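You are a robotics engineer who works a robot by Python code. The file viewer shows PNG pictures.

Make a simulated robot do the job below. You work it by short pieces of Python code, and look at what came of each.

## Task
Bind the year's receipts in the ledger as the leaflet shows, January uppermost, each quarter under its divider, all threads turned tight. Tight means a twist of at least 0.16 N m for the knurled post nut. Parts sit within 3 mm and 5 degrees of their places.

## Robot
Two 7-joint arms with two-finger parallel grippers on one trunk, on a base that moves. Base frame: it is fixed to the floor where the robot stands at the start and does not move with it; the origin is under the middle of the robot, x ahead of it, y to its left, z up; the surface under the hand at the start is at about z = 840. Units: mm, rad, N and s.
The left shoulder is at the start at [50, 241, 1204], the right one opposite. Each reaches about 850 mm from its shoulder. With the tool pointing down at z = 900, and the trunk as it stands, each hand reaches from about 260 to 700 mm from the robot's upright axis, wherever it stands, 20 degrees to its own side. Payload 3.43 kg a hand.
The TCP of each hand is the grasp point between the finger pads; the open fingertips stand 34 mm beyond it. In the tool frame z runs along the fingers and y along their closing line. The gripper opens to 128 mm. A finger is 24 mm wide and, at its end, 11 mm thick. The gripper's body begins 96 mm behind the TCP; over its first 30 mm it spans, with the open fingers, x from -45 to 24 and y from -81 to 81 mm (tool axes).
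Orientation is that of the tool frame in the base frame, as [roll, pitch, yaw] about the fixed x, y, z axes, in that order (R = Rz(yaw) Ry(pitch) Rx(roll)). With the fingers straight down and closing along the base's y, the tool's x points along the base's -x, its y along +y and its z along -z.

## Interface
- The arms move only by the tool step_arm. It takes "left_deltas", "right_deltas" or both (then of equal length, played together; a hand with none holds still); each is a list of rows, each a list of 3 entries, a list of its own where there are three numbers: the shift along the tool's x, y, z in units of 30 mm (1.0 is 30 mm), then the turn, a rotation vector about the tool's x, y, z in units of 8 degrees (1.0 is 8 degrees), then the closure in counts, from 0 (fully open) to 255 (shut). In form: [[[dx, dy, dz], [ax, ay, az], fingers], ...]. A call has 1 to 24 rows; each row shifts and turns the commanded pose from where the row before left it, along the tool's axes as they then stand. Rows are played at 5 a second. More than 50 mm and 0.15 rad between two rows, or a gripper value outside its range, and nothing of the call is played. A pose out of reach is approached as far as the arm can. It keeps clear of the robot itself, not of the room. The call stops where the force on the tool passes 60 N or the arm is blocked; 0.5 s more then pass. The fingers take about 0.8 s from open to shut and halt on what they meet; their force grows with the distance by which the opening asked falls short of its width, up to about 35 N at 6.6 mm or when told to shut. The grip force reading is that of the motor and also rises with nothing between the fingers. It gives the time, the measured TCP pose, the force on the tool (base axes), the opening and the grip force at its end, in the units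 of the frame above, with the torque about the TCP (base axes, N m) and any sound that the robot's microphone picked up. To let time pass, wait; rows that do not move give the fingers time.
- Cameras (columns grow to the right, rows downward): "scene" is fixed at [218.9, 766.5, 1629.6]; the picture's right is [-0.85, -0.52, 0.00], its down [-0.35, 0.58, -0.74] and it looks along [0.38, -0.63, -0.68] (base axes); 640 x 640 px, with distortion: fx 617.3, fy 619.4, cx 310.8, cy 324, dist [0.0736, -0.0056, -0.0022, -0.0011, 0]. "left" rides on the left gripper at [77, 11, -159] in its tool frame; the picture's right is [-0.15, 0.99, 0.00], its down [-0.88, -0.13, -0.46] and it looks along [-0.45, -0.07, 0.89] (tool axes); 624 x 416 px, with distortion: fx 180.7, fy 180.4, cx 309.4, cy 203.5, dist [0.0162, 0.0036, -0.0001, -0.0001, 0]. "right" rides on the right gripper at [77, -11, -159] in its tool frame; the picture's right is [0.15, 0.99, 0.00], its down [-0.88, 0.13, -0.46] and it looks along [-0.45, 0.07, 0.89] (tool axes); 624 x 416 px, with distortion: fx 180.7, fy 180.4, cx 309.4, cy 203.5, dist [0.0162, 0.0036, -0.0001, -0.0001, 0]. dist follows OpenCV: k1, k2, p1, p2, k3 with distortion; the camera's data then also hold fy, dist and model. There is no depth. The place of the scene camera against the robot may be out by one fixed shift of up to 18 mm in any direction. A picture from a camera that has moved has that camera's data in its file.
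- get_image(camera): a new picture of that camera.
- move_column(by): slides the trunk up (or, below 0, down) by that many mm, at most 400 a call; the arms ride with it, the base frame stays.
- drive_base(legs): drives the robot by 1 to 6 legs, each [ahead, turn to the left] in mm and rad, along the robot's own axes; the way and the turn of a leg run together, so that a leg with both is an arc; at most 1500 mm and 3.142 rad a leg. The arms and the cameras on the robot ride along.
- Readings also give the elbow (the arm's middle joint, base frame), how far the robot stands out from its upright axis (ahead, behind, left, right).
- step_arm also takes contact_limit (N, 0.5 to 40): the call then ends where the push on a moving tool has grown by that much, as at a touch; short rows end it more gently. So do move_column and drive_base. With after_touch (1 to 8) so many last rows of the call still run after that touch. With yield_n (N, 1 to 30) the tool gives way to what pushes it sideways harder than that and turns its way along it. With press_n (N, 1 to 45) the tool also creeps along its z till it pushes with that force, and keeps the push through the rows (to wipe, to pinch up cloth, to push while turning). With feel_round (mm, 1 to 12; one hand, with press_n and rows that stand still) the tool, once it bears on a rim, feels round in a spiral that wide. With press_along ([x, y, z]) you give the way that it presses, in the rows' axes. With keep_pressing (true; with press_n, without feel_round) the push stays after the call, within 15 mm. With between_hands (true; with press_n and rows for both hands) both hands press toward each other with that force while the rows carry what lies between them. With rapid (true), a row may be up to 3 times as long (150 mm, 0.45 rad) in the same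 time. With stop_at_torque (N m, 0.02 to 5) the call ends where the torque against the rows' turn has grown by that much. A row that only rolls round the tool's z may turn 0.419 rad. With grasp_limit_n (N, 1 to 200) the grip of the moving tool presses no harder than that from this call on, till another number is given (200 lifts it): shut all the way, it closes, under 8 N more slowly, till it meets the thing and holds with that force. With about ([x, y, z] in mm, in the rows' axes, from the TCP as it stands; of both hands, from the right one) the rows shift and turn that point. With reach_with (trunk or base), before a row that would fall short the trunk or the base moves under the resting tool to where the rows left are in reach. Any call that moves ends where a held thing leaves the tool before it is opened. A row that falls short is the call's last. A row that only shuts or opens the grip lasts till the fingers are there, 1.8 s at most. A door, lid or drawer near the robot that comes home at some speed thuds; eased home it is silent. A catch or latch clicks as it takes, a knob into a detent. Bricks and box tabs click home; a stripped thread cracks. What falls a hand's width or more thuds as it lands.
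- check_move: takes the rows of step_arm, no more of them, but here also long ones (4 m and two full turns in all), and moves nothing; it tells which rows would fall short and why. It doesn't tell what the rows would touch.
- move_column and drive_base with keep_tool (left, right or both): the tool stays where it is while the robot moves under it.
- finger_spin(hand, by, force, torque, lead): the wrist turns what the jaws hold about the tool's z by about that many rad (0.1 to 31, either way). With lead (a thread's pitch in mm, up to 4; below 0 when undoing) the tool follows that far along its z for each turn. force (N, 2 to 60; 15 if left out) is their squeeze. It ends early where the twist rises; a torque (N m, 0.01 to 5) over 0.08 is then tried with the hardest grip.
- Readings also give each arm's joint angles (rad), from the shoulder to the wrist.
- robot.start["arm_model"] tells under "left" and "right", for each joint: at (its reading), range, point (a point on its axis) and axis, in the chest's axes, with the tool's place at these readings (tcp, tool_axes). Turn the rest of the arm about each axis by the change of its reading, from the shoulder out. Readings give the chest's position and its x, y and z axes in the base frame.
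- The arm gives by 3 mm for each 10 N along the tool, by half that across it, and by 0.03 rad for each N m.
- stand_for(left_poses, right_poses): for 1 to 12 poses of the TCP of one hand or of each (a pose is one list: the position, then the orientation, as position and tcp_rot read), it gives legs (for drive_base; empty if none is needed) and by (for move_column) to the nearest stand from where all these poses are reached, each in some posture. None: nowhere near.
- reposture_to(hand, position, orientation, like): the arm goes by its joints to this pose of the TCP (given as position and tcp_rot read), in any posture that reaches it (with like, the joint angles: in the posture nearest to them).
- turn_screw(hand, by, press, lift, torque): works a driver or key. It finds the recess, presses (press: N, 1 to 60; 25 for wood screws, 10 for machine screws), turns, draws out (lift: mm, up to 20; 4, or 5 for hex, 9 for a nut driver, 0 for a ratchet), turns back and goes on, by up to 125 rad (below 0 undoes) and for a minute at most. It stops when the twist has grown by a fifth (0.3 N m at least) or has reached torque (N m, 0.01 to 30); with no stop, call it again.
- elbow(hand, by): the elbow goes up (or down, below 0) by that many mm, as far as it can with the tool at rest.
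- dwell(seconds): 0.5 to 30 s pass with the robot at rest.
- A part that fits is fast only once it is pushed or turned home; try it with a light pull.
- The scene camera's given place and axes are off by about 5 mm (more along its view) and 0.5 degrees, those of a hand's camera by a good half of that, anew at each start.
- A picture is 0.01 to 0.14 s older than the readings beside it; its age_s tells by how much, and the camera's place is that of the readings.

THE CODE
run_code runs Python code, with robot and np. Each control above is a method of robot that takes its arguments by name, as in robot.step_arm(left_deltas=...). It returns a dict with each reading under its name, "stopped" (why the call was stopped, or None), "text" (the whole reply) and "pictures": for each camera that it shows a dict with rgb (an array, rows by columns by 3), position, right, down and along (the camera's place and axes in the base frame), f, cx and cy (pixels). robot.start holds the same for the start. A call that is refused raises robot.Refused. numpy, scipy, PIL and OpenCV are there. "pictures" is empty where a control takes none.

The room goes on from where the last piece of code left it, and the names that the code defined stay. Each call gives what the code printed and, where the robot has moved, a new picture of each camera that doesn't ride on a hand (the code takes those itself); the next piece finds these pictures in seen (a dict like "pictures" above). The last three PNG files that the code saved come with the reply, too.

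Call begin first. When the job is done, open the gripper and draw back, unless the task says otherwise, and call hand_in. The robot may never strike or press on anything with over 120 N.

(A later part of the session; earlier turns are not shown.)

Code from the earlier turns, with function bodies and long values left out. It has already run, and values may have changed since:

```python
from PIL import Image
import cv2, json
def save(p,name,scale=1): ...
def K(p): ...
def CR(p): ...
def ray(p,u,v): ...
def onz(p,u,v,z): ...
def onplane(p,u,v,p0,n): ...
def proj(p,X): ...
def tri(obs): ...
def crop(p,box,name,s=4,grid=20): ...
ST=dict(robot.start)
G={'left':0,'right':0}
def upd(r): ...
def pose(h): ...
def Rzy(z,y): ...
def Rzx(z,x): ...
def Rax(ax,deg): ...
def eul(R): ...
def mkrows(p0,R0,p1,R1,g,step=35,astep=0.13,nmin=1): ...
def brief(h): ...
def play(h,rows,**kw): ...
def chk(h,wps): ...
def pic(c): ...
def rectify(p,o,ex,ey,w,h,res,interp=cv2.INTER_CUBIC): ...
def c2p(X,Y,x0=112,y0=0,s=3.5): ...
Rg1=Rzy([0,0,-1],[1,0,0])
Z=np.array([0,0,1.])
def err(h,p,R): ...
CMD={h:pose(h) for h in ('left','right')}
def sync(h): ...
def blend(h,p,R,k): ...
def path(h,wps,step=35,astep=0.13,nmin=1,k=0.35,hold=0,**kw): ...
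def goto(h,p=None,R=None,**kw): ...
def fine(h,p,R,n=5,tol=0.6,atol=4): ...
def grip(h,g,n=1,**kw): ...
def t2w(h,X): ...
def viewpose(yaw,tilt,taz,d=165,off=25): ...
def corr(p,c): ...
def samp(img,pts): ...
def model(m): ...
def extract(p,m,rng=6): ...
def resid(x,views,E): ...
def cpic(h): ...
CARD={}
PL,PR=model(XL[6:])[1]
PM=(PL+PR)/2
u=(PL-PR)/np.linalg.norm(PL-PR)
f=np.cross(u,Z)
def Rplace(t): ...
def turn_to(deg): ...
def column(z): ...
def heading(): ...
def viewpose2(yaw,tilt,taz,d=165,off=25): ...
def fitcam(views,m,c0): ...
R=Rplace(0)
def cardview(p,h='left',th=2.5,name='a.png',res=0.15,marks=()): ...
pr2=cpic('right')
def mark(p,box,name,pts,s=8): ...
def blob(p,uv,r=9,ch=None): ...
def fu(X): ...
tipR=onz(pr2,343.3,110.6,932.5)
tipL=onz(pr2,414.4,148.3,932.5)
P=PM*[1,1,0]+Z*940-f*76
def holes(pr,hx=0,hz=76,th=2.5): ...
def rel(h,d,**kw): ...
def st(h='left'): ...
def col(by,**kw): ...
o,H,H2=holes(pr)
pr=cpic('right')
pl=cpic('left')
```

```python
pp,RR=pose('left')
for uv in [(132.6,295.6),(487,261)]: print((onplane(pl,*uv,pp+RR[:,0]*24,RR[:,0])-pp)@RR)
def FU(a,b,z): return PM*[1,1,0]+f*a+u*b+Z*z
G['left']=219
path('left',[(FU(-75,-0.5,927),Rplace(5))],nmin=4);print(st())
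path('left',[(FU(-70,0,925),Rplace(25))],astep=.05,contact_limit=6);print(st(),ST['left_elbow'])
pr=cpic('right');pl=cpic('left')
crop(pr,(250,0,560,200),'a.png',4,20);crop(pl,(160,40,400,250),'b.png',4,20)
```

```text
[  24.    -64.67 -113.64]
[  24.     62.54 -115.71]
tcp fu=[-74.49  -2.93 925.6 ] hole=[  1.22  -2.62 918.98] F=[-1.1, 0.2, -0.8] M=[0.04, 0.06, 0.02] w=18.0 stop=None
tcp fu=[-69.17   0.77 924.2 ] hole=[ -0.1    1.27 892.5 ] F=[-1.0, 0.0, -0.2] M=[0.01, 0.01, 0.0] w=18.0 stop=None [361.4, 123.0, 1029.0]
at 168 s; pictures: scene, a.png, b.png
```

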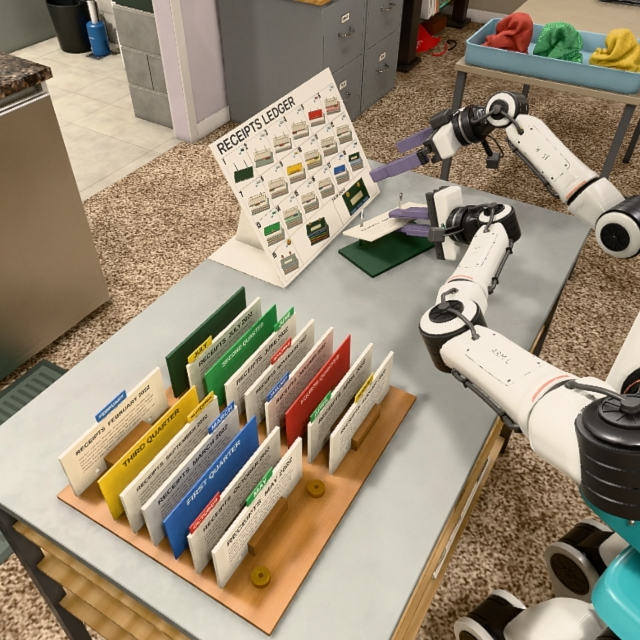

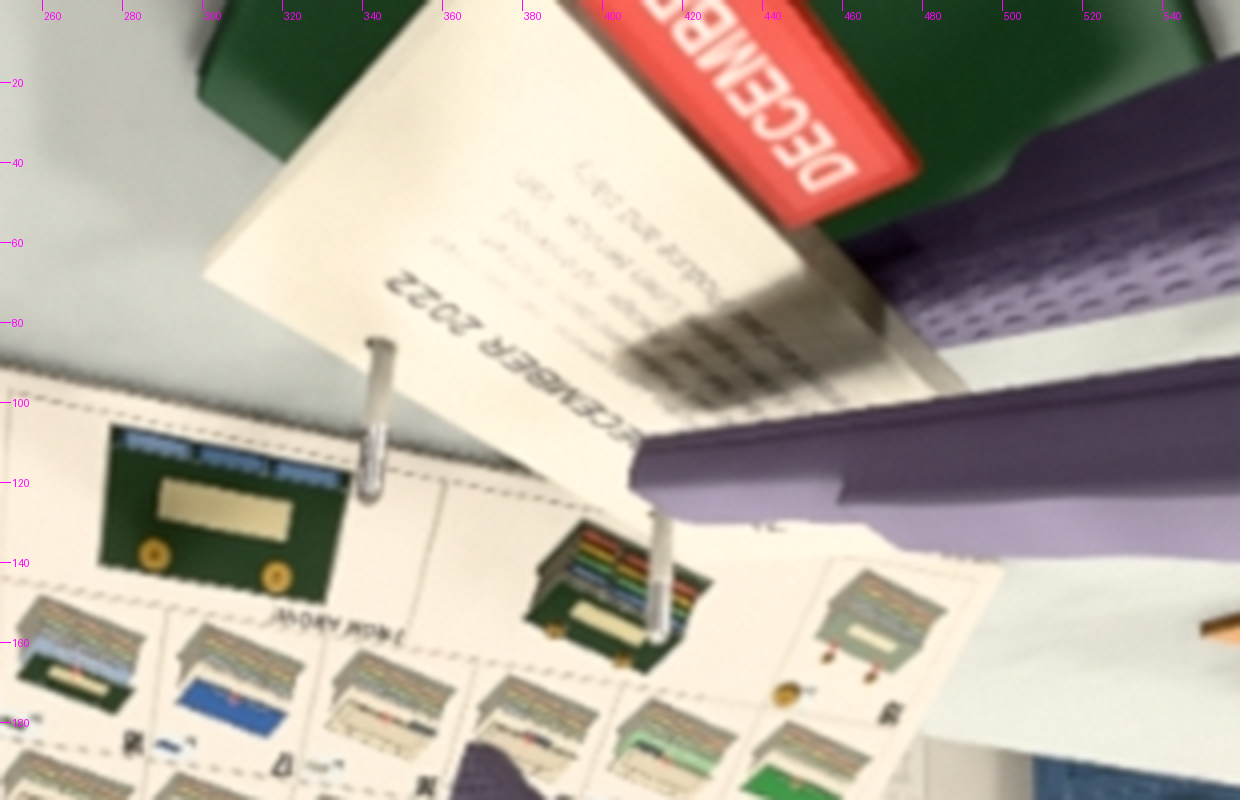

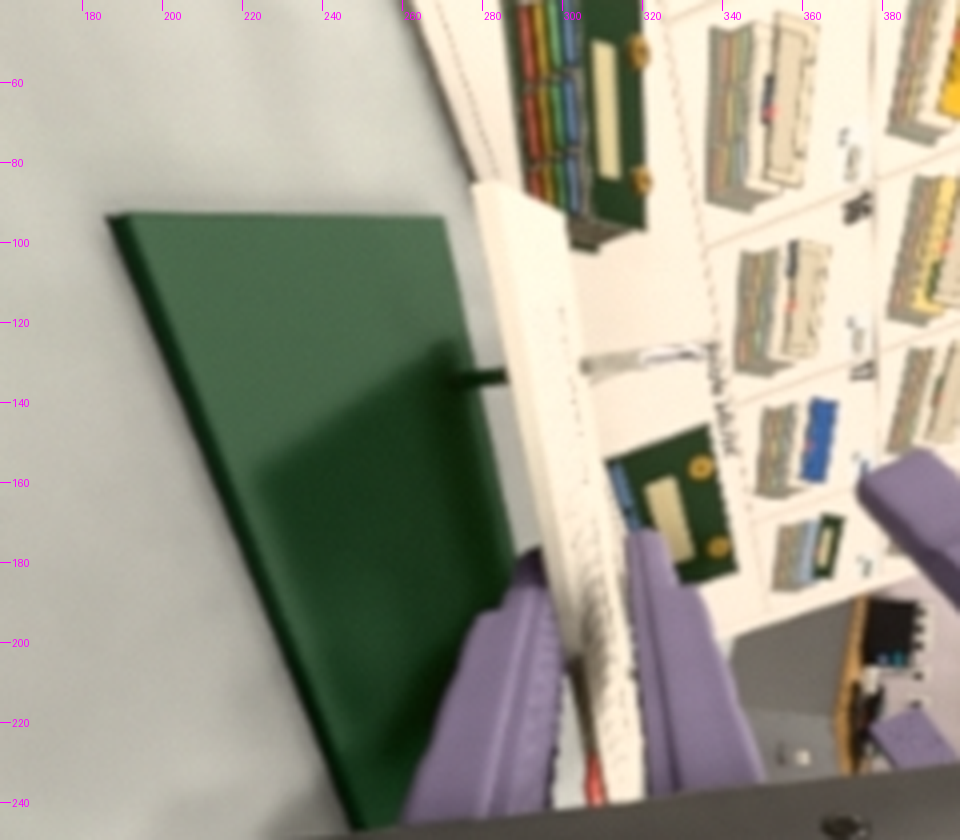

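```python
goto('left',FU(-70,0,900),Rplace(25),step=5,contact_limit=4,k=.5);print(st())
goto('left',FU(-70,0,883),Rplace(25),step=4,contact_limit=4,k=.5);print(st(),ST['left_elbow'])
pl=cpic('left');crop(pl,(160,40,400,250),'a.png',4,20)
goto('left',FU(-135,0,882),Rplace(25),step=5,contact_limit=4,hold=1);print(st(),ST['left_elbow'])
pl=cpic('left');crop(pl,(160,40,400,250),'b.png',4,20)
```

```text
tcp fu=[-69.49   0.75 898.3 ] hole=[ -0.35   1.25 866.74] F=[-0.5, -0.4, -1.0] M=[-0.01, 0.01, 0.01] w=18.1 stop=None
tcp fu=[-71.61  -2.87 883.3 ] hole=[ -2.76  -2.96 851.12] F=[-0.5, 0.3, 0.2] M=[-0.05, 0.01, -0.03] w=18.1 stop=None [354.0, 123.7, 1012.8]
tcp fu=[-135.02    0.49  882.8 ] hole=[-66.17   0.4  850.62] F=[-0.3, 0.1, -1.0] M=[-0.01, 0.01, -0.01] w=18.1 stop=None [362.4, 149.5, 994.1]
at 174 s; pictures: scene, a.png, b.png
```

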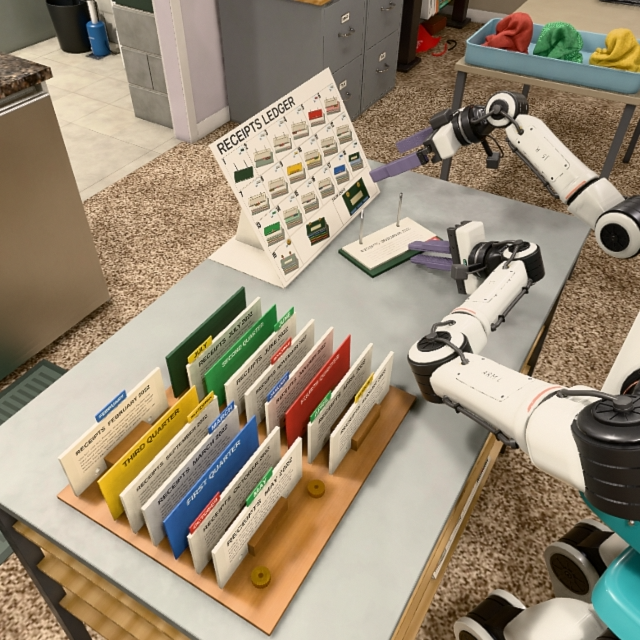

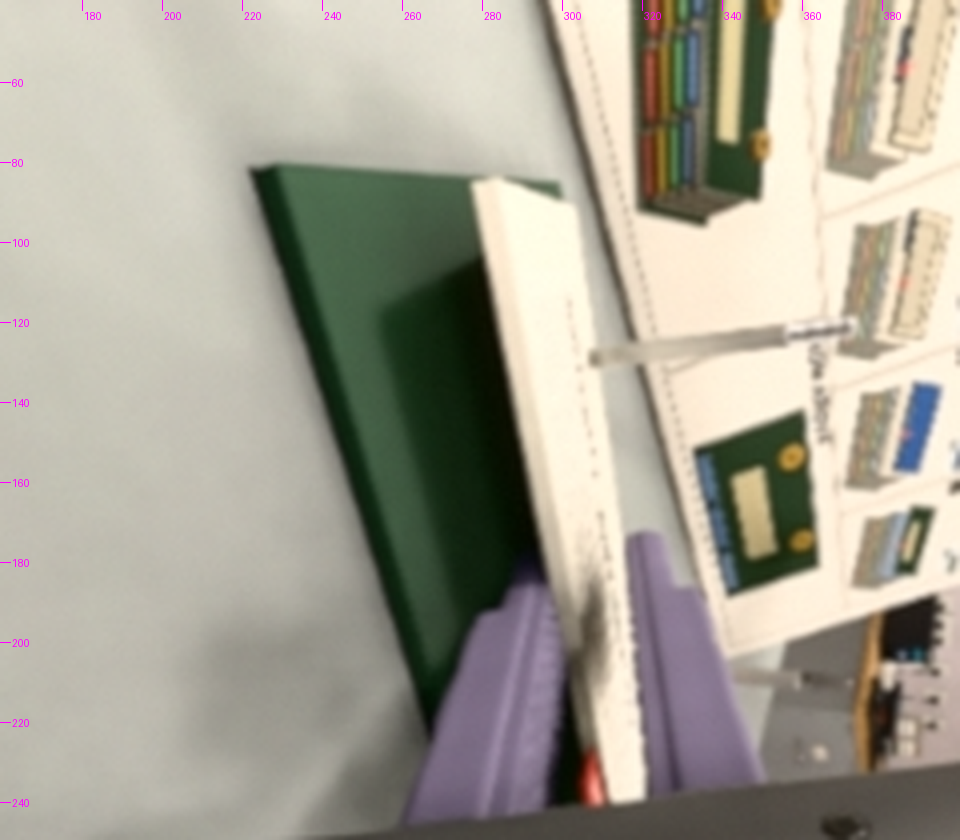

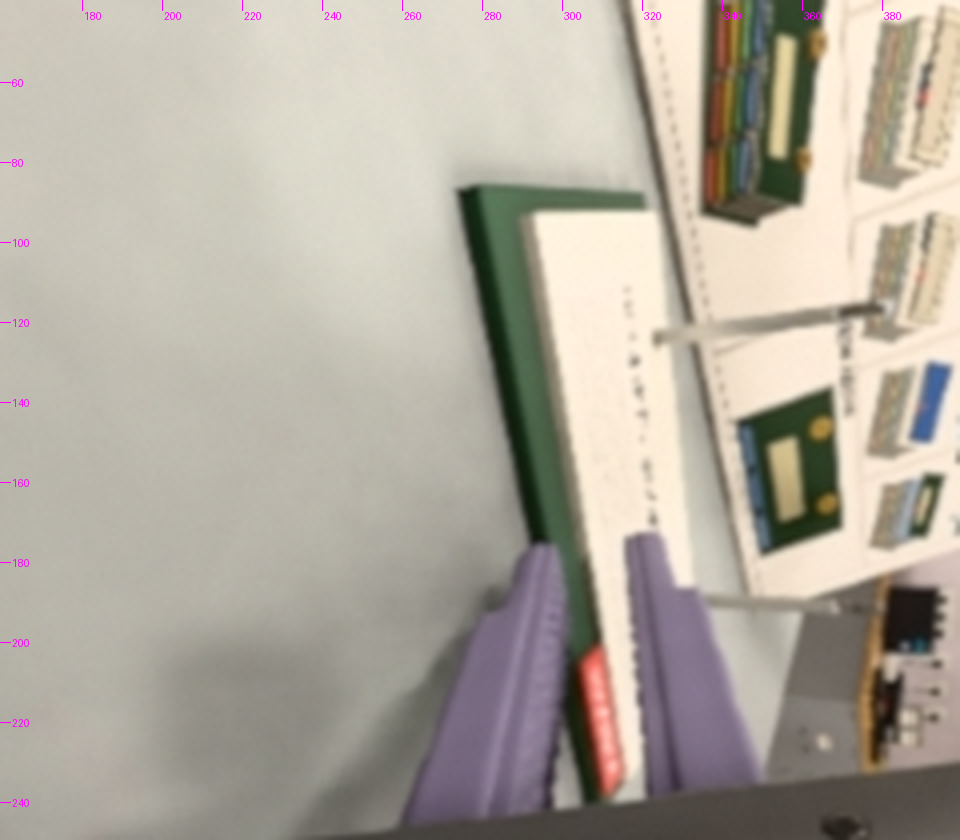

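```python
def safe(h,wps,**kw):
    t=chk(h,wps)['text']
    if t!='every row is in reach': raise Exception(t)
    r=path(h,wps,**kw)
    if r['stopped']: raise Exception(r['stopped'])
    return r
CZ=1145
def leave():
    G['left']=219
    safe('left',[(FU(-140,120,990),Rplace(30))]);e1=ST['left_elbow']
    safe('left',[([580,40,1050],Rg1)]);print('elbows',e1,ST['left_elbow'])
def pick(n,dx=0,z=936.3,lift=1070):
    x,y=CARD[n];x+=dx-(2.5 if n[0]=='Q' else 0.8)
    G['left']=219
    safe('left',[([x,y,1020],Rg1),([x,y,990],Rg1)])
    fine('left',[x,y,985],Rg1,n=3,tol=1,atol=6)
    safe('left',[([x,y,z+5],Rg1)],step=8,contact_limit=5)
    e=fine('left',[x,y,z],Rg1,n=3,tol=1,atol=6)
    global PK
    PK=[cpic('left')]
    grip('left',255,1);PK.append(cpic('left'));print('grip',n,e,ST['left_width'],ST['left_gripper_force'],ST['left_wrist_force'])
    if not 0.5<ST['left_width']<7: raise Exception('grip width')
    safe('left',[([x,y,z+40],Rg1)],step=8,contact_limit=8)
    safe('left',[([x,y,lift],Rg1)],step=25)
    PK.append(cpic('left'));print('lifted',ST['left_width'],ST['left_wrist_force'],ST['left_elbow'])
def bring(tilt=0):
    safe('left',[([600,60,1075],Rg1)]);e1=ST['left_elbow']
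    safe('left',[(FU(-110,170,1030),Rplace(25))]);e2=ST['left_elbow']
    safe('left',[(FU(-120,100,975),Rplace(tilt)),(FU(-125,0,960+76*np.sin(np.radians(tilt))),Rplace(tilt))],hold=1);print('elbows',e1,e2,ST['left_elbow'],ST['chest position'])
leave()
pick('Nov')
Image.fromarray(np.hstack([p['rgb'][50:250,240:380] for p in PK])).resize((840,400),Image.LANCZOS).save('a.png')
```

```text
elbows [422.9, 253.4, 1028.3] [445.4, 278.3, 1160.9]
grip Nov (array([-0.83, -0.45,  0.1 ]), array([-1.  , -0.41, -0.2 ])) 4.0 35.0 [0.1, -0.6, 0.1]
lifted 4.0 [0.0, -0.6, -1.3] [420.0, 431.4, 1204.7]
at 188 s; pictures: scene, a.png
```

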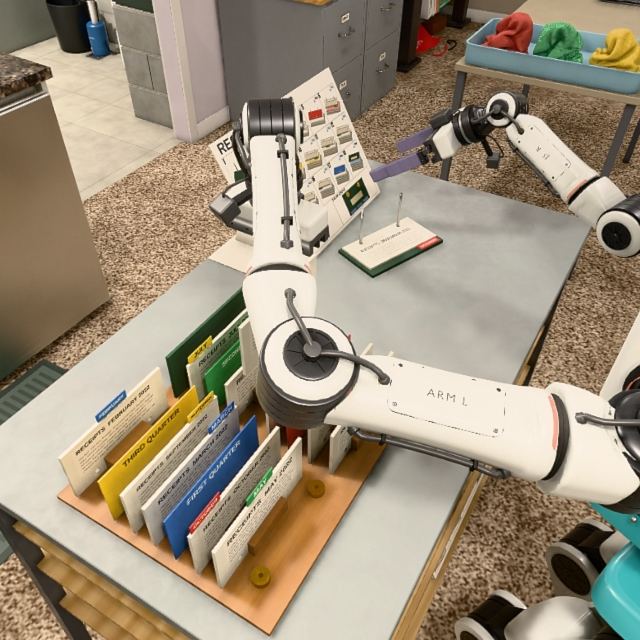

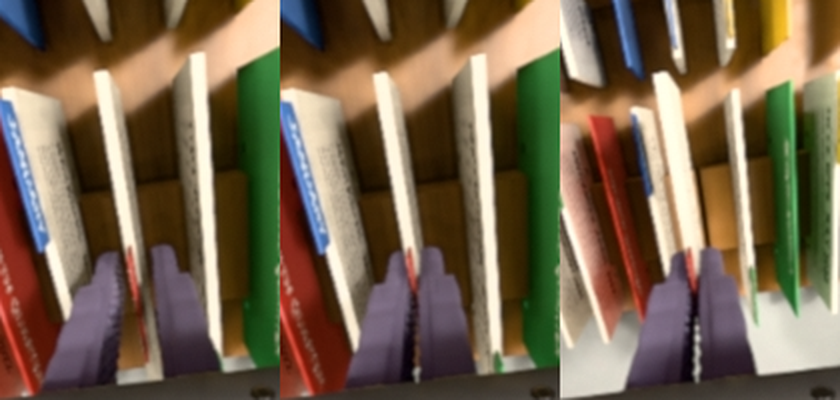

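```python
def leave():
    G['left']=219
    safe('left',[(FU(-140,30,1000),Rplace(30))]);e1=ST['left_elbow']
    safe('left',[(FU(-130,120,1040),Rplace(50))]);e2=ST['left_elbow']
    safe('left',[([580,40,1050],Rg1)]);print('elbows',e1,e2)
def bring(tilt=0):
    safe('left',[([600,60,1075],Rg1),(FU(-120,130,1050),Rplace(45))]);e1=ST['left_elbow']
    safe('left',[(FU(-140,30,985),Rplace(12))]);e2=ST['left_elbow']
    safe('left',[(FU(-128,0,962+76*np.sin(np.radians(tilt))),Rplace(tilt))],hold=1);print('elbows',e1,e2,ST['left_elbow'],ST['chest position'])
bring()
prT=cpic('right');print(prT['position'],pr2['position'])
pts=[PL+Z*86.5,PR+Z*86.5,tipL,tipR]
print(proj(prT,pts))
mark(prT,(290,10,450,180),'a.png',[tipL,tipR],6)
```

```text
elbows [437.3, 248.0, 1209.2] [407.7, 154.6, 1142.9] [380.1, 110.7, 1107.7] [-3.7, 108.7, 1137.7]
[ 501.19 -366.61 1029.03] [ 502.08 -365.72 1041.21]
[[414.84 157.56]
 [342.79 123.13]
 [414.26 157.88]
 [342.78 123.19]]
at 193 s; pictures: scene, a.png
```

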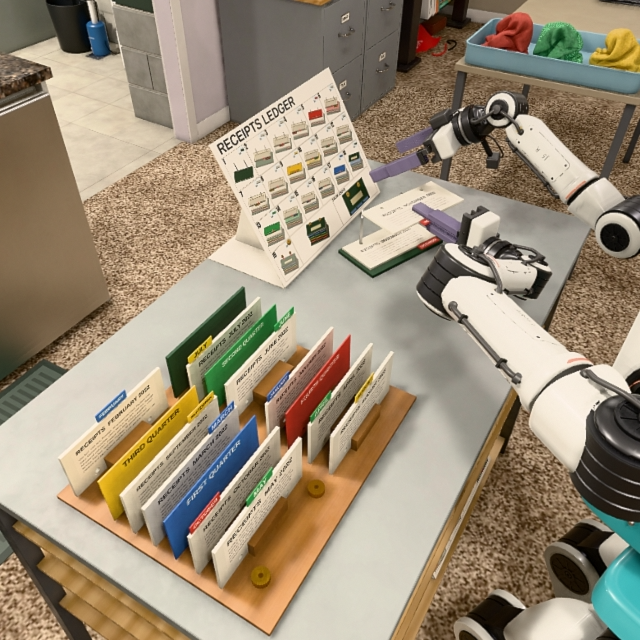

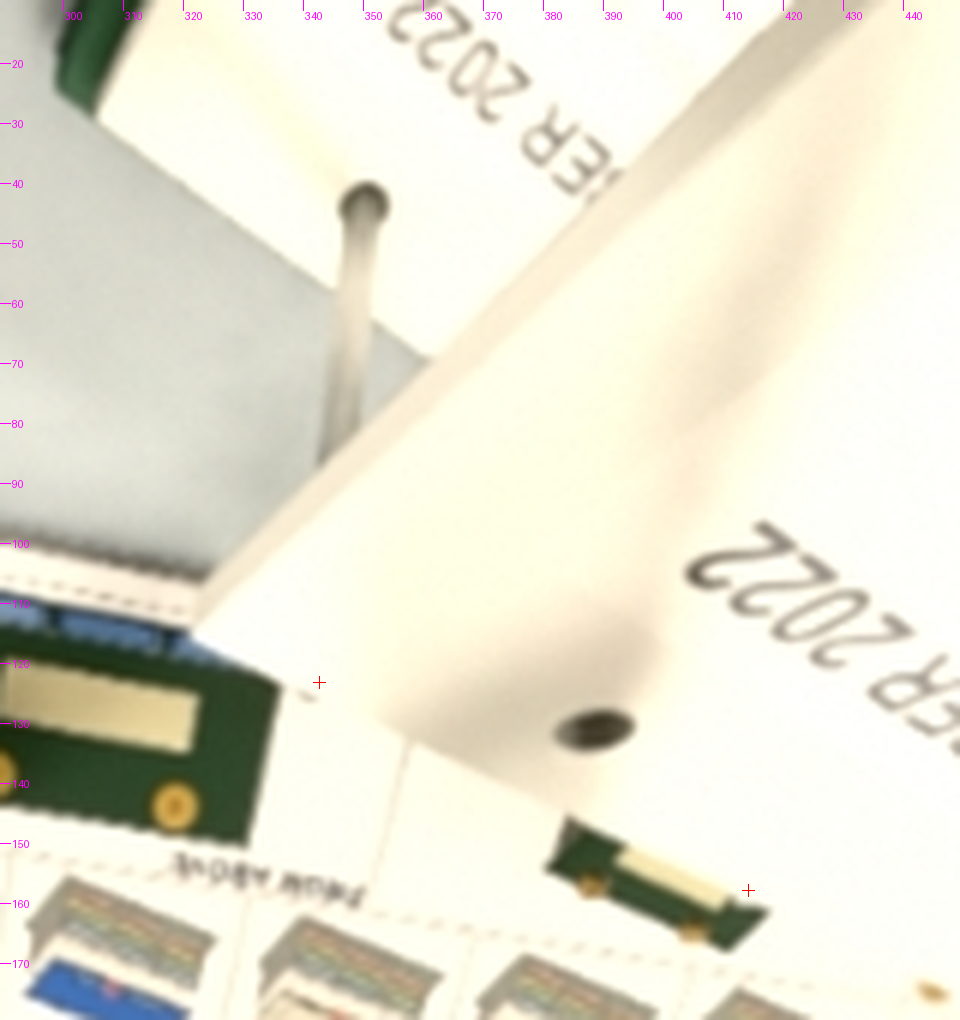

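```python
safe('left',[(FU(-150,80,980),Rplace(5))],hold=1)
REF=cpic('right');print(REF['position'],proj(REF,[tipL,tipR]))
def sidebyside(ps,boxes,name,s=8,pts=None):
    ims=[]
    for p in ps:
        for b in boxes:
            if pts is None: crop(p,b,'tmp.jpg',s,10)
            else: mark(p,b,'tmp.jpg',pts,s)
            ims.append(np.array(Image.open('tmp.jpg')))
    Image.fromarray(np.hstack(ims)).save(name)
sidebyside([REF],[(325,100,360,135),(397,135,432,170)],'a.png',14,[tipL,tipR])
crop(REF,(250,0,560,220),'b.png',3,20)
```

```text
[ 501.09 -366.81 1029.03] [[414.37 157.89]
 [342.96 123.24]]
at 194 s; pictures: scene, a.png, b.png
```

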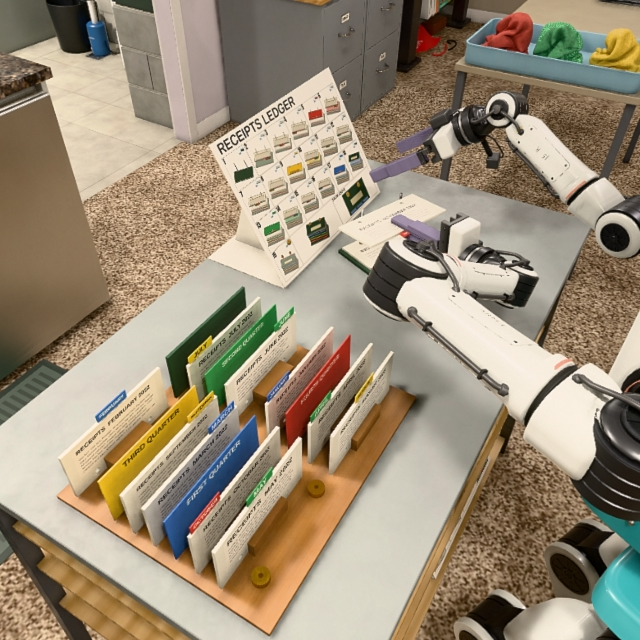

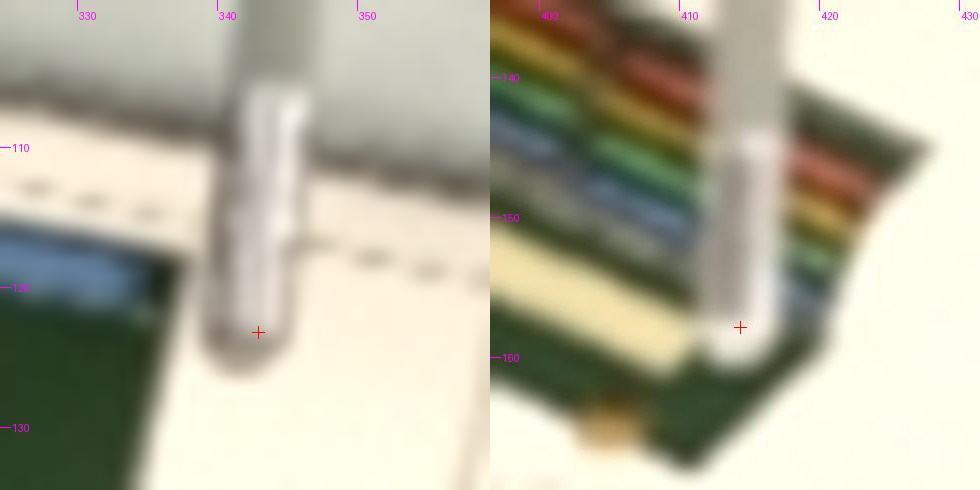

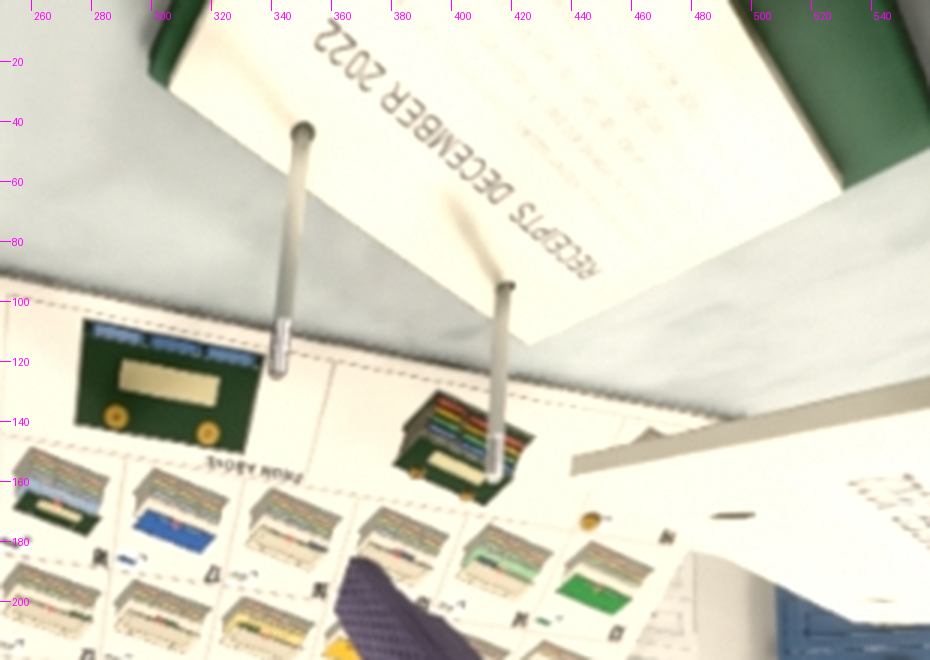

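```python
from scipy.ndimage import gaussian_filter
TIPZ=932.5
def settips(p,uvL,uvR):
    global REF,TIPS,TIPUV
    REF=p;TIPUV=[np.array(uvL),np.array(uvR)];TIPS=np.array([onz(p,*uvL,TIPZ),onz(p,*uvR,TIPZ)]);print('tips',fu(TIPS[0]),fu(TIPS[1]),np.linalg.norm(TIPS[0]-TIPS[1]))
settips(REF,(414.2,158.2),(342.0,123.6))
def shift(p,q,box,r=6):
    x0,y0,x1,y1=box
    def hp(a):
        g=a['rgb'].astype(np.float32).mean(2);return (gaussian_filter(g,.7)-gaussian_filter(g,4)).astype(np.float32)
    A=hp(p)[y0:y1,x0:x1];B=hp(q)[y0-r:y1+r,x0-r:x1+r]
    m=cv2.matchTemplate(B,A,cv2.TM_CCOEFF_NORMED);j,i=np.unravel_index(m.argmax(),m.shape)
    d=np.array([i-r,j-r],float)
    if 0<i<2*r and 0<j<2*r:
        d+=[.5*(m[j,i-1]-m[j,i+1])/(m[j,i-1]-2*m[j,i]+m[j,i+1]),.5*(m[j-1,i]-m[j+1,i])/(m[j-1,i]-2*m[j,i]+m[j+1,i])]
    return d,m.max()
BG=(265,165,360,200)
def rpic():
    p=pic('right');d,sc=shift(REF,p,BG)
    q=dict(REF);q['rgb']=p['rgb'];q['cx']=REF['cx']+d[0];q['cy']=REF['cy']+d[1];q['sh']=(d,sc);return q
def findholes(p,th,hx=0,hz=76,wx=8,wz=5.5):
    pp,RR=pose('left');res=.25;out=[];ims=[]
    for s in (54,-54):
        o=pp+RR[:,1]*th+RR[:,0]*(hx+s+14)+RR[:,2]*(hz+14)
        im=rectify(p,o,-RR[:,0],-RR[:,2],28,28,res).astype(float);ims.append(im)
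        c=(np.arange(im.shape[0])*res-14);XX,ZZ=np.meshgrid(c,c)
        bg=np.median(im[(ZZ>-8)].reshape(-1,3),0);D=np.linalg.norm(im-bg,axis=2)
        kk=np.arange(-26,27)*res;rr=np.hypot(*np.meshgrid(kk,kk));disc=(rr<3.6)*1.;ring=((rr>4.4)&(rr<6.5))*1.
        F=cv2.filter2D(D,-1,disc/disc.sum()-ring/ring.sum(),borderType=cv2.BORDER_REPLICATE)
        F[(abs(XX)>wx)|(abs(ZZ)>wz)]=-1e3;j,i=np.unravel_index(F.argmax(),F.shape)
        w=np.clip(F-F.max()*.8,0,None)*(np.hypot(XX-c[i],ZZ-c[j])<3);cx=(w*XX).sum()/w.sum();cz=(w*ZZ).sum()/w.sum()
        out.append((pp+RR[:,1]*th+RR[:,0]*(hx+s-cx)+RR[:,2]*(hz-cz),F.max()))
        cv2.circle(im,(int(round((cx+14)/res)),int(round((cz+14)/res))),15,(255,0,255),1)
    H=np.array([o[0] for o in out])
    return H,[round(o[1]) for o in out],np.hstack(ims).clip(0,255).astype(np.uint8)
DBG=[]
def measure(th,hx=0,hz=76,**kw):
    p=rpic();H,sc,im=findholes(p,th,hx,hz,**kw);DBG.append(im)
    pp,RR=pose('left');sp=np.linalg.norm(H[0]-H[1])
    Hb=H-RR[:,1]*th
    e=TIPS-Hb;e[:,2]=0
    d=e.mean(0);yaw=-((e[0]-e[1])@f)/108
    l=(H.mean(0)-pp)@RR
    print(f"  z={Hb[:,2].mean():.1f} errL=({e[0]@f:.1f},{e[0]@u:.1f}) errR=({e[1]@f:.1f},{e[1]@u:.1f}) sp={sp:.1f} in tool={l[0]:.1f},{l[2]:.1f} sc={sc} sh={p['sh'][0]},{p['sh'][1]:.2f}")
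    return d,yaw,Hb.mean(0),l,np.abs(np.linalg.norm(e,axis=1)).max(),sp,sc
def stepfix(d,yaw,hc,dz,g=.8,**kw):
    p0,R0=CMD['left'];Rz=Rax(Z,np.degrees(yaw*g));pm=pose('left')[0]
    dp=(Rz@(pm-hc)-(pm-hc))+d*g+Z*dz
    return goto('left',p0+dp,Rz@R0,k=0,**kw)
def align(th=2.5,tilt=0,hx=0,hz=76):
    DBG.clear();R=Rplace(tilt)
    safe('left',[(FU(0,0,962)-R[:,2]*hz-R[:,0]*hx,R),(FU(0,0,952)-R[:,2]*hz-R[:,0]*hx,R)],step=15,hold=1)
    d,yaw,hc,l,em,sp,sc=measure(th,hx,hz);hx,hz=l[0],l[2]
    for zt in (947,943,940.5,938.5,937.5):
        stepfix(d,yaw,hc,min(-.5,zt+th-2.5-hc[2]),g=.8 if zt>942 else .6,hold=1)
        d,yaw,hc,l,em,sp,sc=measure(th,hx,hz,wx=4,wz=4)
        if zt<941 and em<.6: break
    Image.fromarray(np.hstack(DBG)).save('h.png')
    return d,yaw,hc,l,em,sp,sc
safe('left',[(FU(-128,0,965),Rplace(0))])
A=align();print(st())
```

```text
tips [  1.47  54.96 932.5 ] [  0.98 -54.29 932.5 ] 109.25682608627943
  z=952.1 errL=(0.8,2.3) errR=(0.4,3.1) sp=110.1 in tool=-0.7,74.6 sc=[131, 193] sh=[-0.12 -0.05],1.00
  z=948.9 errL=(3.0,3.7) errR=(2.8,2.1) sp=107.7 in tool=-3.8,74.5 sc=[127, 144] sh=[-0.07 -0.13],0.99
  z=942.5 errL=(0.6,-1.6) errR=(0.7,-2.0) sp=108.8 in tool=-1.1,74.7 sc=[117, 170] sh=[-0.11 -0.07],1.00
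  z=939.3 errL=(-0.8,-1.9) errR=(-1.0,-2.1) sp=109.1 in tool=-0.6,76.8 sc=[126, 164] sh=[-0.06 -0.09],0.99
  z=939.4 errL=(0.9,0.4) errR=(0.9,-1.0) sp=107.9 in tool=-4.0,73.9 sc=[113, 168] sh=[-0.08 -0.1 ],0.99
  z=937.5 errL=(-0.3,0.6) errR=(-0.3,0.2) sp=108.9 in tool=-1.4,76.0 sc=[138, 177] sh=[-0.06 -0.08],1.00
tcp fu=[-74.48   1.16 937.4 ] hole=[  1.52   1.33 937.46] F=[0.6, 0.0, -0.6] M=[-0.01, 0.01, 0.02] w=4.0 stop=None
at 200 s; pictures: scene, h.png
```

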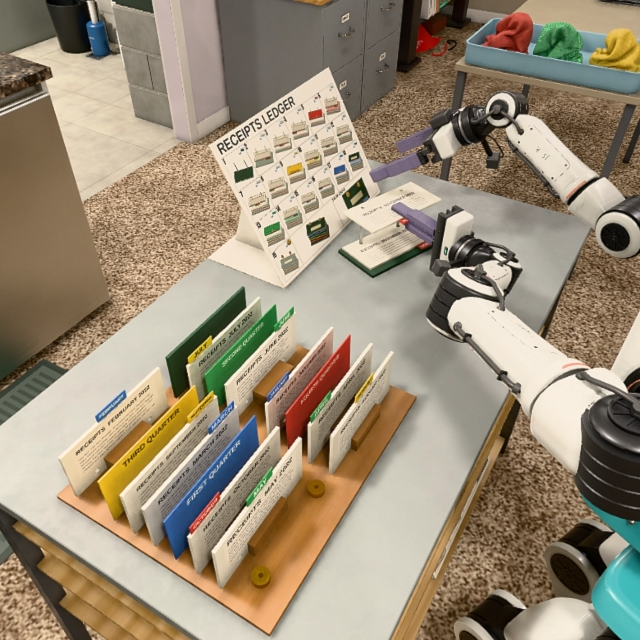

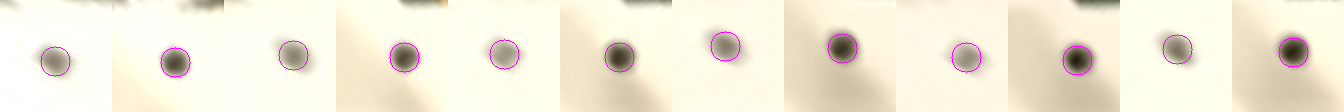

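```python
def thread(depth=14,lim=3):
    r=rel('left',-Z*depth,step=1.5,contact_limit=lim,k=0,hold=1);print(st())
    p=rpic();crop(p,(310,90,450,180),'a.png',5,10);return r['stopped'] is None
print(thread())
```

```text
STOP stopped in row 5 (left hand): the force on the tool changed by as much as was asked; the commanded pose now lies on the row's line, as far along as the tool got
tcp fu=[-73.35   1.28 933.8 ] hole=[  2.65   1.37 933.63] F=[-2.1, 1.9, -1.9] M=[0.08, 0.05, -0.05] w=4.0 stop=stopped in row 5 (left hand): the force on the tool changed by as much as was asked; the commanded pose now lies on the row's line, as far along as the tool got
False
at 201 s; pictures: scene, a.png
```

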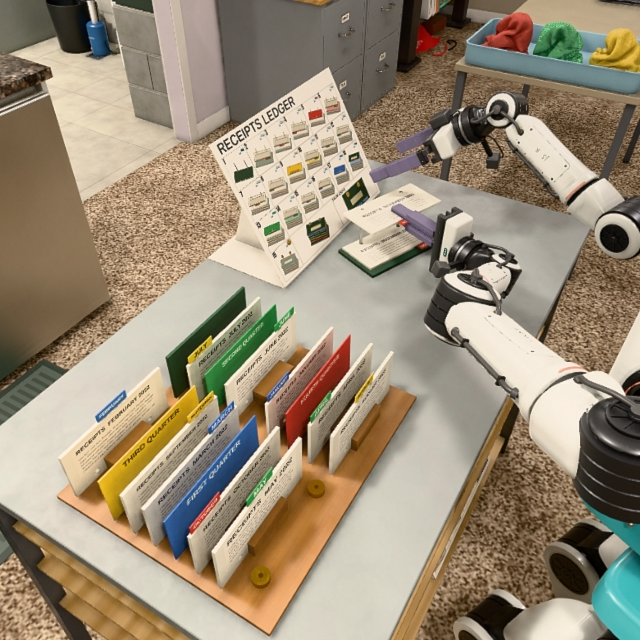

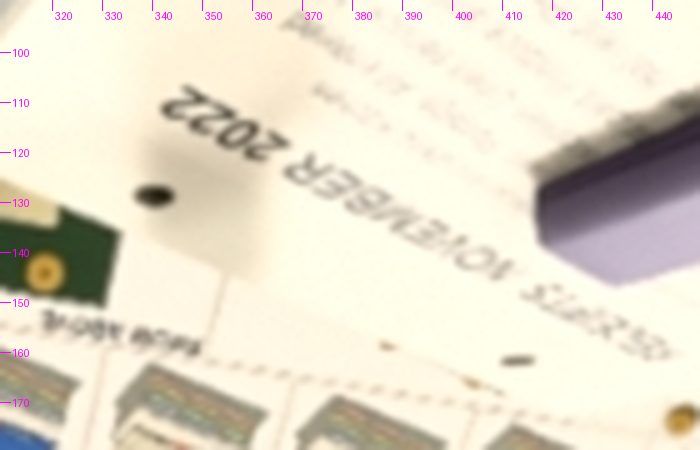

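```python
def force(h='left',t=0.5):
    r=upd(robot.dwell(seconds=t));return np.array(r[h+'_wrist_force']),r
A=measure(2.5,-1.4,76,wx=4,wz=4)
F,r=force();print(F);print([l for l in r['text'].split('\n') if 'mean' in l or 'force' in l])
d=np.array([F[0],F[1],0]);d=d/np.linalg.norm(d)*1.2
rel('left',d,k=0,hold=2);print(st())
A=measure(2.5,-1.4,76,wx=4,wz=4)
print(thread(11))
```

```text
z=933.6 errL=(-1.3,-1.0) errR=(-1.7,-1.0) sp=109.3 in tool=-0.0,76.1 sc=[114, 207] sh=[-0.4   0.11],0.98
[-2.1  1.4 -1.9]
['left_wrist_force: [-2.1, 1.4, -1.9]', 'left_mean force: [-1.99, 1.76, -1.65]', 'left_gripper_force: 35.2', 'right_wrist_force: [1.5, 0.1, 0.2]', 'right_mean force: [0.17, 0.01, 0.18]', 'right_gripper_force: 0.1']
tcp fu=[-73.32   2.58 936.6 ] hole=[  2.68   2.67 936.43] F=[-0.7, 0.9, -0.3] M=[0.0, 0.01, -0.03] w=4.0 stop=None
  z=936.4 errL=(0.6,2.3) errR=(0.7,0.7) sp=107.7 in tool=-3.8,73.9 sc=[124, 208] sh=[-0.24  0.06],0.99
STOP stopped in row 6 (left hand): the force on the tool changed by as much as was asked; the commanded pose now lies on the row's line, as far along as the tool got
tcp fu=[-73.42   3.4  928.9 ] hole=[  2.58   3.49 928.73] F=[0.8, -0.2, -0.4] M=[-0.02, 0.0, 0.03] w=4.0 stop=stopped in row 6 (left hand): the force on the tool changed by as much as was asked; the commanded pose now lies on the row's line, as far along as the tool got
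False
at 204 s; pictures: scene, a.png
```

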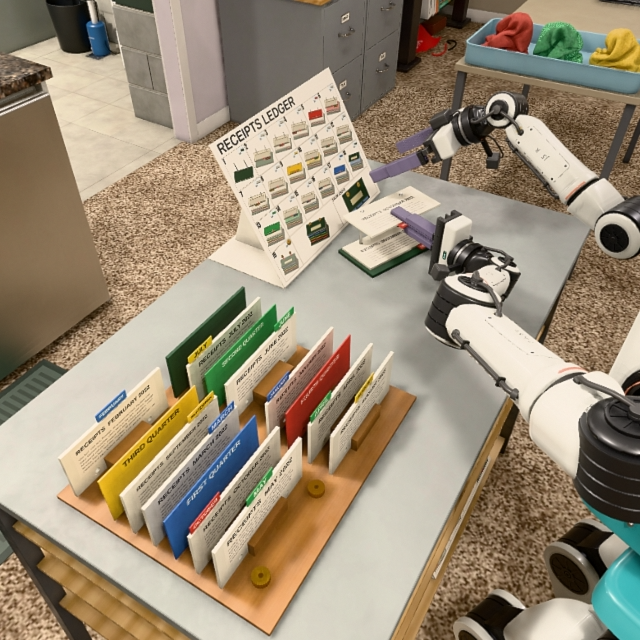

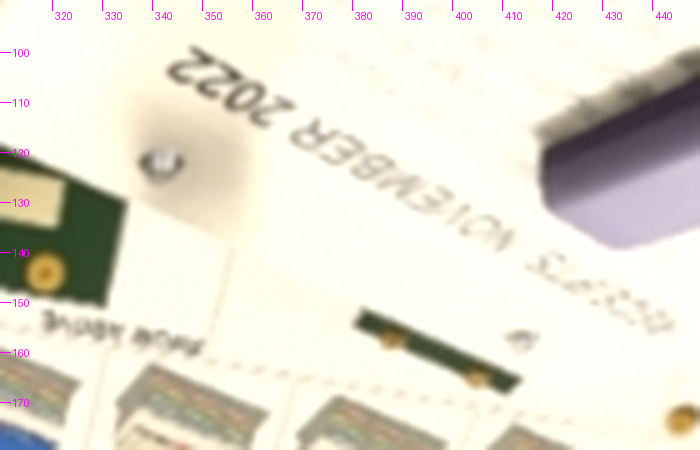

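```python
STACK=851.
def lay(th,hz=76,tilt=25):
    global STACK
    p,R=pose('left');hc=p+R[:,2]*hz;t0=np.degrees(np.arcsin(-R[2,2]))
    zend=STACK+37
    G['left']=219
    a=-hz*np.cos(np.radians(t0))
    # open while rising a little so that the lower finger stays clear of the stack
    z1=max(p[2]+1,STACK+34*np.sin(np.radians(t0+5))+20+5,STACK+30)
    path('left',[(FU(a+1,0.5,z1),Rplace(t0+5))],nmin=4,contact_limit=8)
    z2=max(925,zend)
    r=path('left',[(FU(-hz+6,0.5,z2),Rplace(tilt))],astep=.06,contact_limit=8)
    if r['stopped']: raise Exception(st())
    if z2-zend>1:
        r=goto('left',FU(-hz+6,0.5,zend),Rplace(tilt),step=5,contact_limit=5,k=.5)
        if r['stopped']: raise Exception(st())
    a=cpic('left');print('down',st())
    r=goto('left',FU(-hz-62,0.5,zend),Rplace(tilt),step=5,contact_limit=5,hold=1)
    if r['stopped']: raise Exception(st())
    b=cpic('left');STACK+=th
    Image.fromarray(np.hstack([q['rgb'][60:250,230:400] for q in (a,b)])).resize((850,475),Image.LANCZOS).save('c.png')
rel('left',-Z*4,step=1.5,contact_limit=6,k=0);print(st())
lay(5)
leave()
def tipcheck():
    p=rpic();out=[]
    for uv in TIPUV:
        x,y=int(round(uv[0])),int(round(uv[1]));d,sc=shift(REF,p,(x-5,y-16,x+6,y+5));out.append((d-p['sh'][0],round(float(sc),2)))
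    print('tip shift',out,'bg',p['sh']);return p
tp=tipcheck();crop(tp,(280,0,560,180),'a.png',3,20)
pick('Oct')
```

```text
tcp fu=[-74.65   2.7  926.1 ] hole=[  1.34   2.79 925.93] F=[-0.5, 0.0, -1.1] M=[0.0, 0.02, 0.01] w=4.0 stop=None
down tcp fu=[-71.27   0.37 886.5 ] hole=[ -2.2    0.18 854.8 ] F=[-0.5, 0.3, 0.0] M=[-0.01, -0.01, -0.01] w=17.8 stop=None
elbows [413.8, 167.9, 1146.7] [436.5, 234.6, 1175.5]
tip shift [(array([ 0.1 , -0.04]), 0.96), (array([0.01, 0.02]), 0.93)] bg (array([-0.34,  0.31]), np.float32(0.9670084))
grip Oct (array([-1.38, -1.24, -0.1 ]), array([ 1. ,  0.6, -5.2])) 4.1 34.8 [0.3, -0.6, 0.5]
lifted 4.1 [-0.3, -0.3, -0.5] [303.9, 567.8, 1177.2]
at 231 s; pictures: scene, c.png, a.png
```

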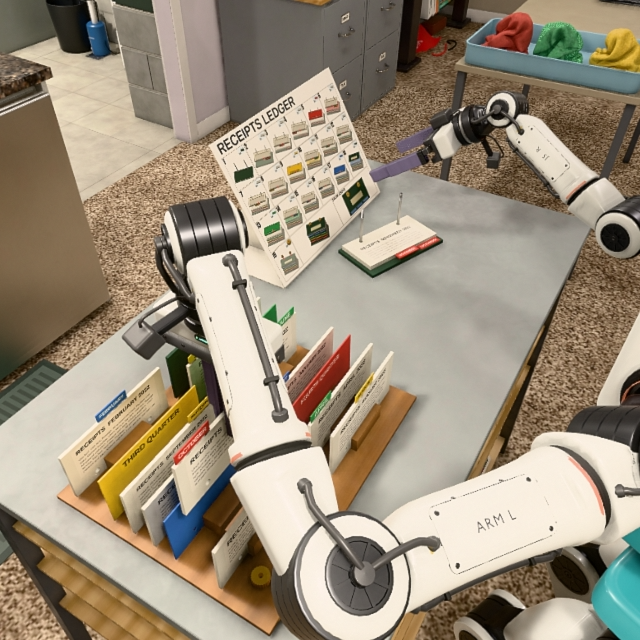

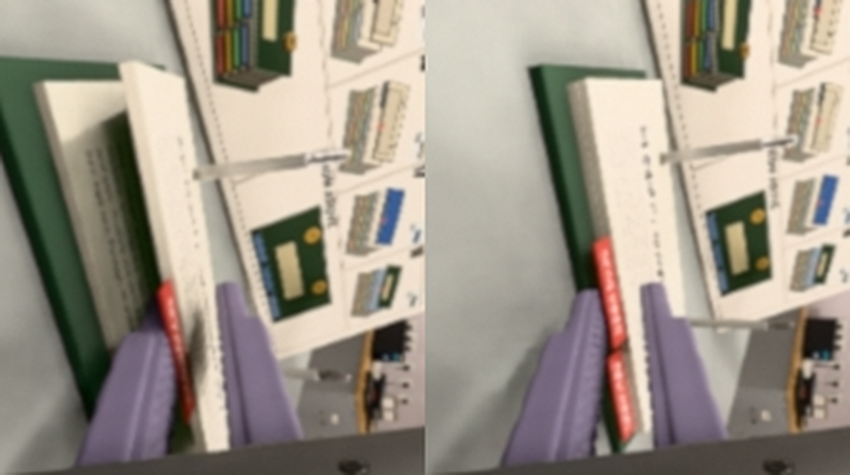

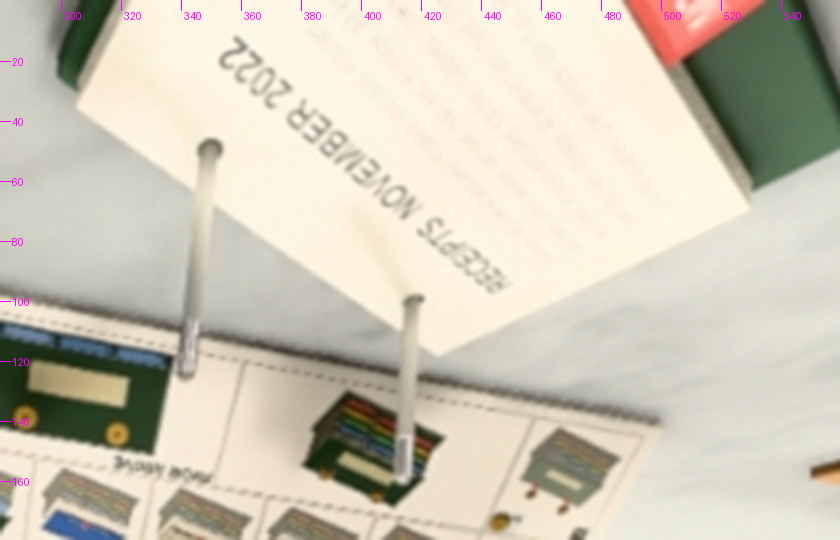

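```python
def measure(th,hx=0,hz=76,quiet=False,**kw):
    p=rpic();H,sc,im=findholes(p,th,hx,hz,**kw);DBG.append(im)
    pp,RR=pose('left');sp=np.linalg.norm(H[0]-H[1]);l=(H.mean(0)-pp)@RR
    s=np.clip(np.linalg.norm(TIPS[0]-TIPS[1])/sp,.975,1.025);c=p['position'];H=c+(H-c)*(1+.75*(s-1))
    Hb=H-RR[:,1]*th
    e=TIPS-Hb;e[:,2]=0
    d=e.mean(0);yaw=-((e[0]-e[1])@f)/108
    if not quiet: print(f"  z={Hb[:,2].mean():.1f} eL=({e[0]@f:.1f},{e[0]@u:.1f}) eR=({e[1]@f:.1f},{e[1]@u:.1f}) sp={sp:.1f} tool={l[0]:.1f},{l[2]:.1f} sc={sc}")
    return d,yaw,Hb.mean(0),l,np.abs(np.linalg.norm(e,axis=1)).max(),sp,sc
def align(th=2.5,tilt=0,hx=0,hz=76):
    DBG.clear();R=Rplace(tilt);o=-R[:,2]*hz-R[:,0]*hx
    safe('left',[(FU(1,1,962)+o,R),(FU(1,1,950)+o,R)],step=15,hold=1)
    d,yaw,hc,l,em,sp,sc=measure(th,hx,hz);hx,hz=l[0],l[2]
    if min(sc)<25 or abs(sp-109)>3.5: raise Exception('holes not found')
    for zt in (945,941.5,939,937.5,936.5):
        stepfix(d,yaw,hc,min(-.5,zt+th-2.5-hc[2]),g=.7 if zt>942 else .5,hold=1,**({'contact_limit':4} if zt<940 else {}))
        d,yaw,hc,l,em,sp,sc=measure(th,hx,hz,wx=4.5,wz=4.5)
        if (zt<940 and em<.8) or ST['stopped']: break
    Image.fromarray(np.hstack(DBG)).save('h.png')
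    return d,yaw,hc,l,em,sp,sc
def holez(hz=76): p,R=pose('left');return (p+R[:,2]*hz)[2]
def thread(th=2.5,hx=0,hz=76,zgoal=925):
    for i in range(5):
        r=rel('left',-Z*max(2,holez(hz)-zgoal+1),step=1.5,contact_limit=4,k=0,hold=1)
        F=np.array(upd(robot.dwell(seconds=.5))['left_mean force']);print('  thread',round(holez(hz),1),F)
        if holez(hz)<zgoal+3: break
        d=F*[1,1,0];n=np.linalg.norm(d)
        if n>1: rel('left',d/n*min(1.,.3*n),k=0,hold=1)
        elif holez(hz)>931:
            d,yaw,hc,l,em,sp,sc=measure(th,hx,hz,wx=4.5,wz=4.5);stepfix(d,yaw,hc,0.5,g=.7,hold=1)
    p=rpic();crop(p,(310,90,450,180),'a.png',4,10)
    return holez(hz)<zgoal+3
import builtins
def play(h,rows,**kw):
    for i in range(0,len(rows),24):
        r=upd(robot.step_arm(**{h+'_deltas':rows[i:i+24]},**kw))
        if r['stopped']: print('STOP',r['stopped'][:75]); break
    return r
bring();A=align();ok=thread(2.5,A[3][0],A[3][2]);print(ok,st())
```

```text
elbows [409.2, 242.1, 1280.1] [383.5, 130.9, 1206.5] [368.3, 99.9, 1137.8] [-3.3, 106.8, 1138.0]
  z=950.2 eL=(1.0,-2.1) eR=(1.7,-2.3) sp=108.4 tool=-0.3,74.5 sc=[86, 176]
  z=944.9 eL=(0.1,-0.1) eR=(-0.3,-0.5) sp=107.7 tool=-1.4,72.6 sc=[115, 174]
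  z=940.2 eL=(-0.7,-1.0) eR=(-1.0,-0.9) sp=109.4 tool=1.8,76.0 sc=[122, 158]
  z=939.9 eL=(-0.1,0.5) eR=(0.4,0.1) sp=107.5 tool=-1.1,74.1 sc=[126, 153]
  thread 922.3 [ 0.   -0.53 -0.39]
True tcp fu=[-73.92  -2.17 922.2 ] hole=[  2.08  -2.15 922.26] F=[0.9, 0.4, -0.9] M=[0.03, 0.03, 0.0] w=4.1 stop=None
at 245 s; pictures: scene, h.png, a.png
```

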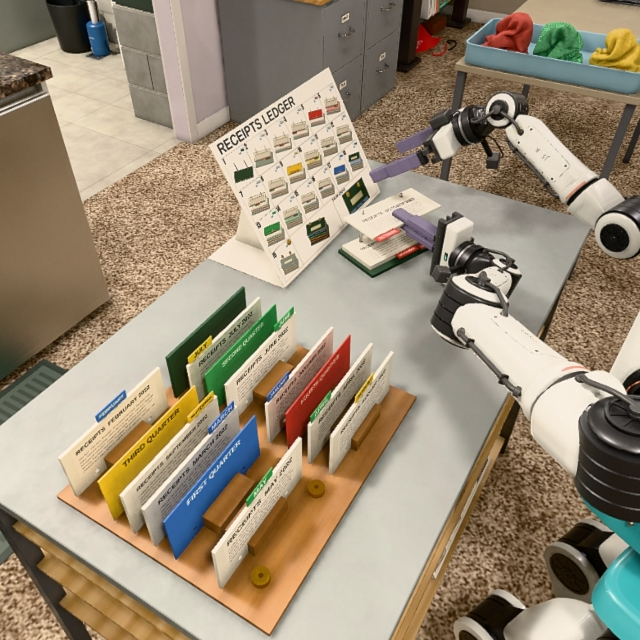

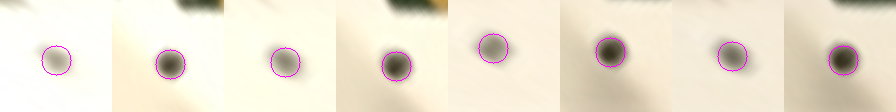

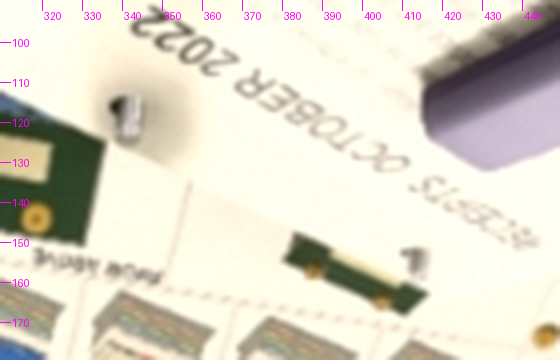

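```python
lay(5);leave();tp=tipcheck();crop(tp,(280,0,560,180),'a.png',2,20)
pick('Q4')
Image.fromarray(np.hstack([p['rgb'][50:250,240:380] for p in PK])).resize((840,400),Image.LANCZOS).save('b.png')
bring()
safe('left',[(FU(-75,1,962),Rplace(0)),(FU(-75,1,952),Rplace(0))],step=15,hold=1)
cardview(rpic(),th=1,res=.25,marks=TIPS,name='d.png')
```

```text
down tcp fu=[-69.34   0.38 893.9 ] hole=[ -0.52   0.46 861.65] F=[0.3, 0.6, -0.1] M=[0.0, 0.03, -0.01] w=18.1 stop=None
elbows [416.6, 172.2, 1150.8] [437.3, 234.3, 1179.5]
tip shift [(array([-0.21,  0.16]), 0.93), (array([-0.22,  0.01]), 0.93)] bg (array([-0.37,  0.19]), np.float32(0.9771696))
grip Q4 (array([ 0.3 , -0.08, -0.1 ]), array([-0.  ,  2.59, -0.2 ])) 0.9 35.5 [-2.1, 0.4, -0.6]
lifted 0.9 [0.2, -0.2, 0.3] [402.7, 465.8, 1203.6]
elbows [433.7, 251.6, 1222.8] [404.8, 151.6, 1157.3] [374.3, 108.3, 1113.3] [-5.1, 109.2, 1141.0]
post in tool [55.36  1.   76.65]
post in tool [-53.89   1.    76.04]
at 274 s; pictures: scene, a.png, b.png, d.png
```

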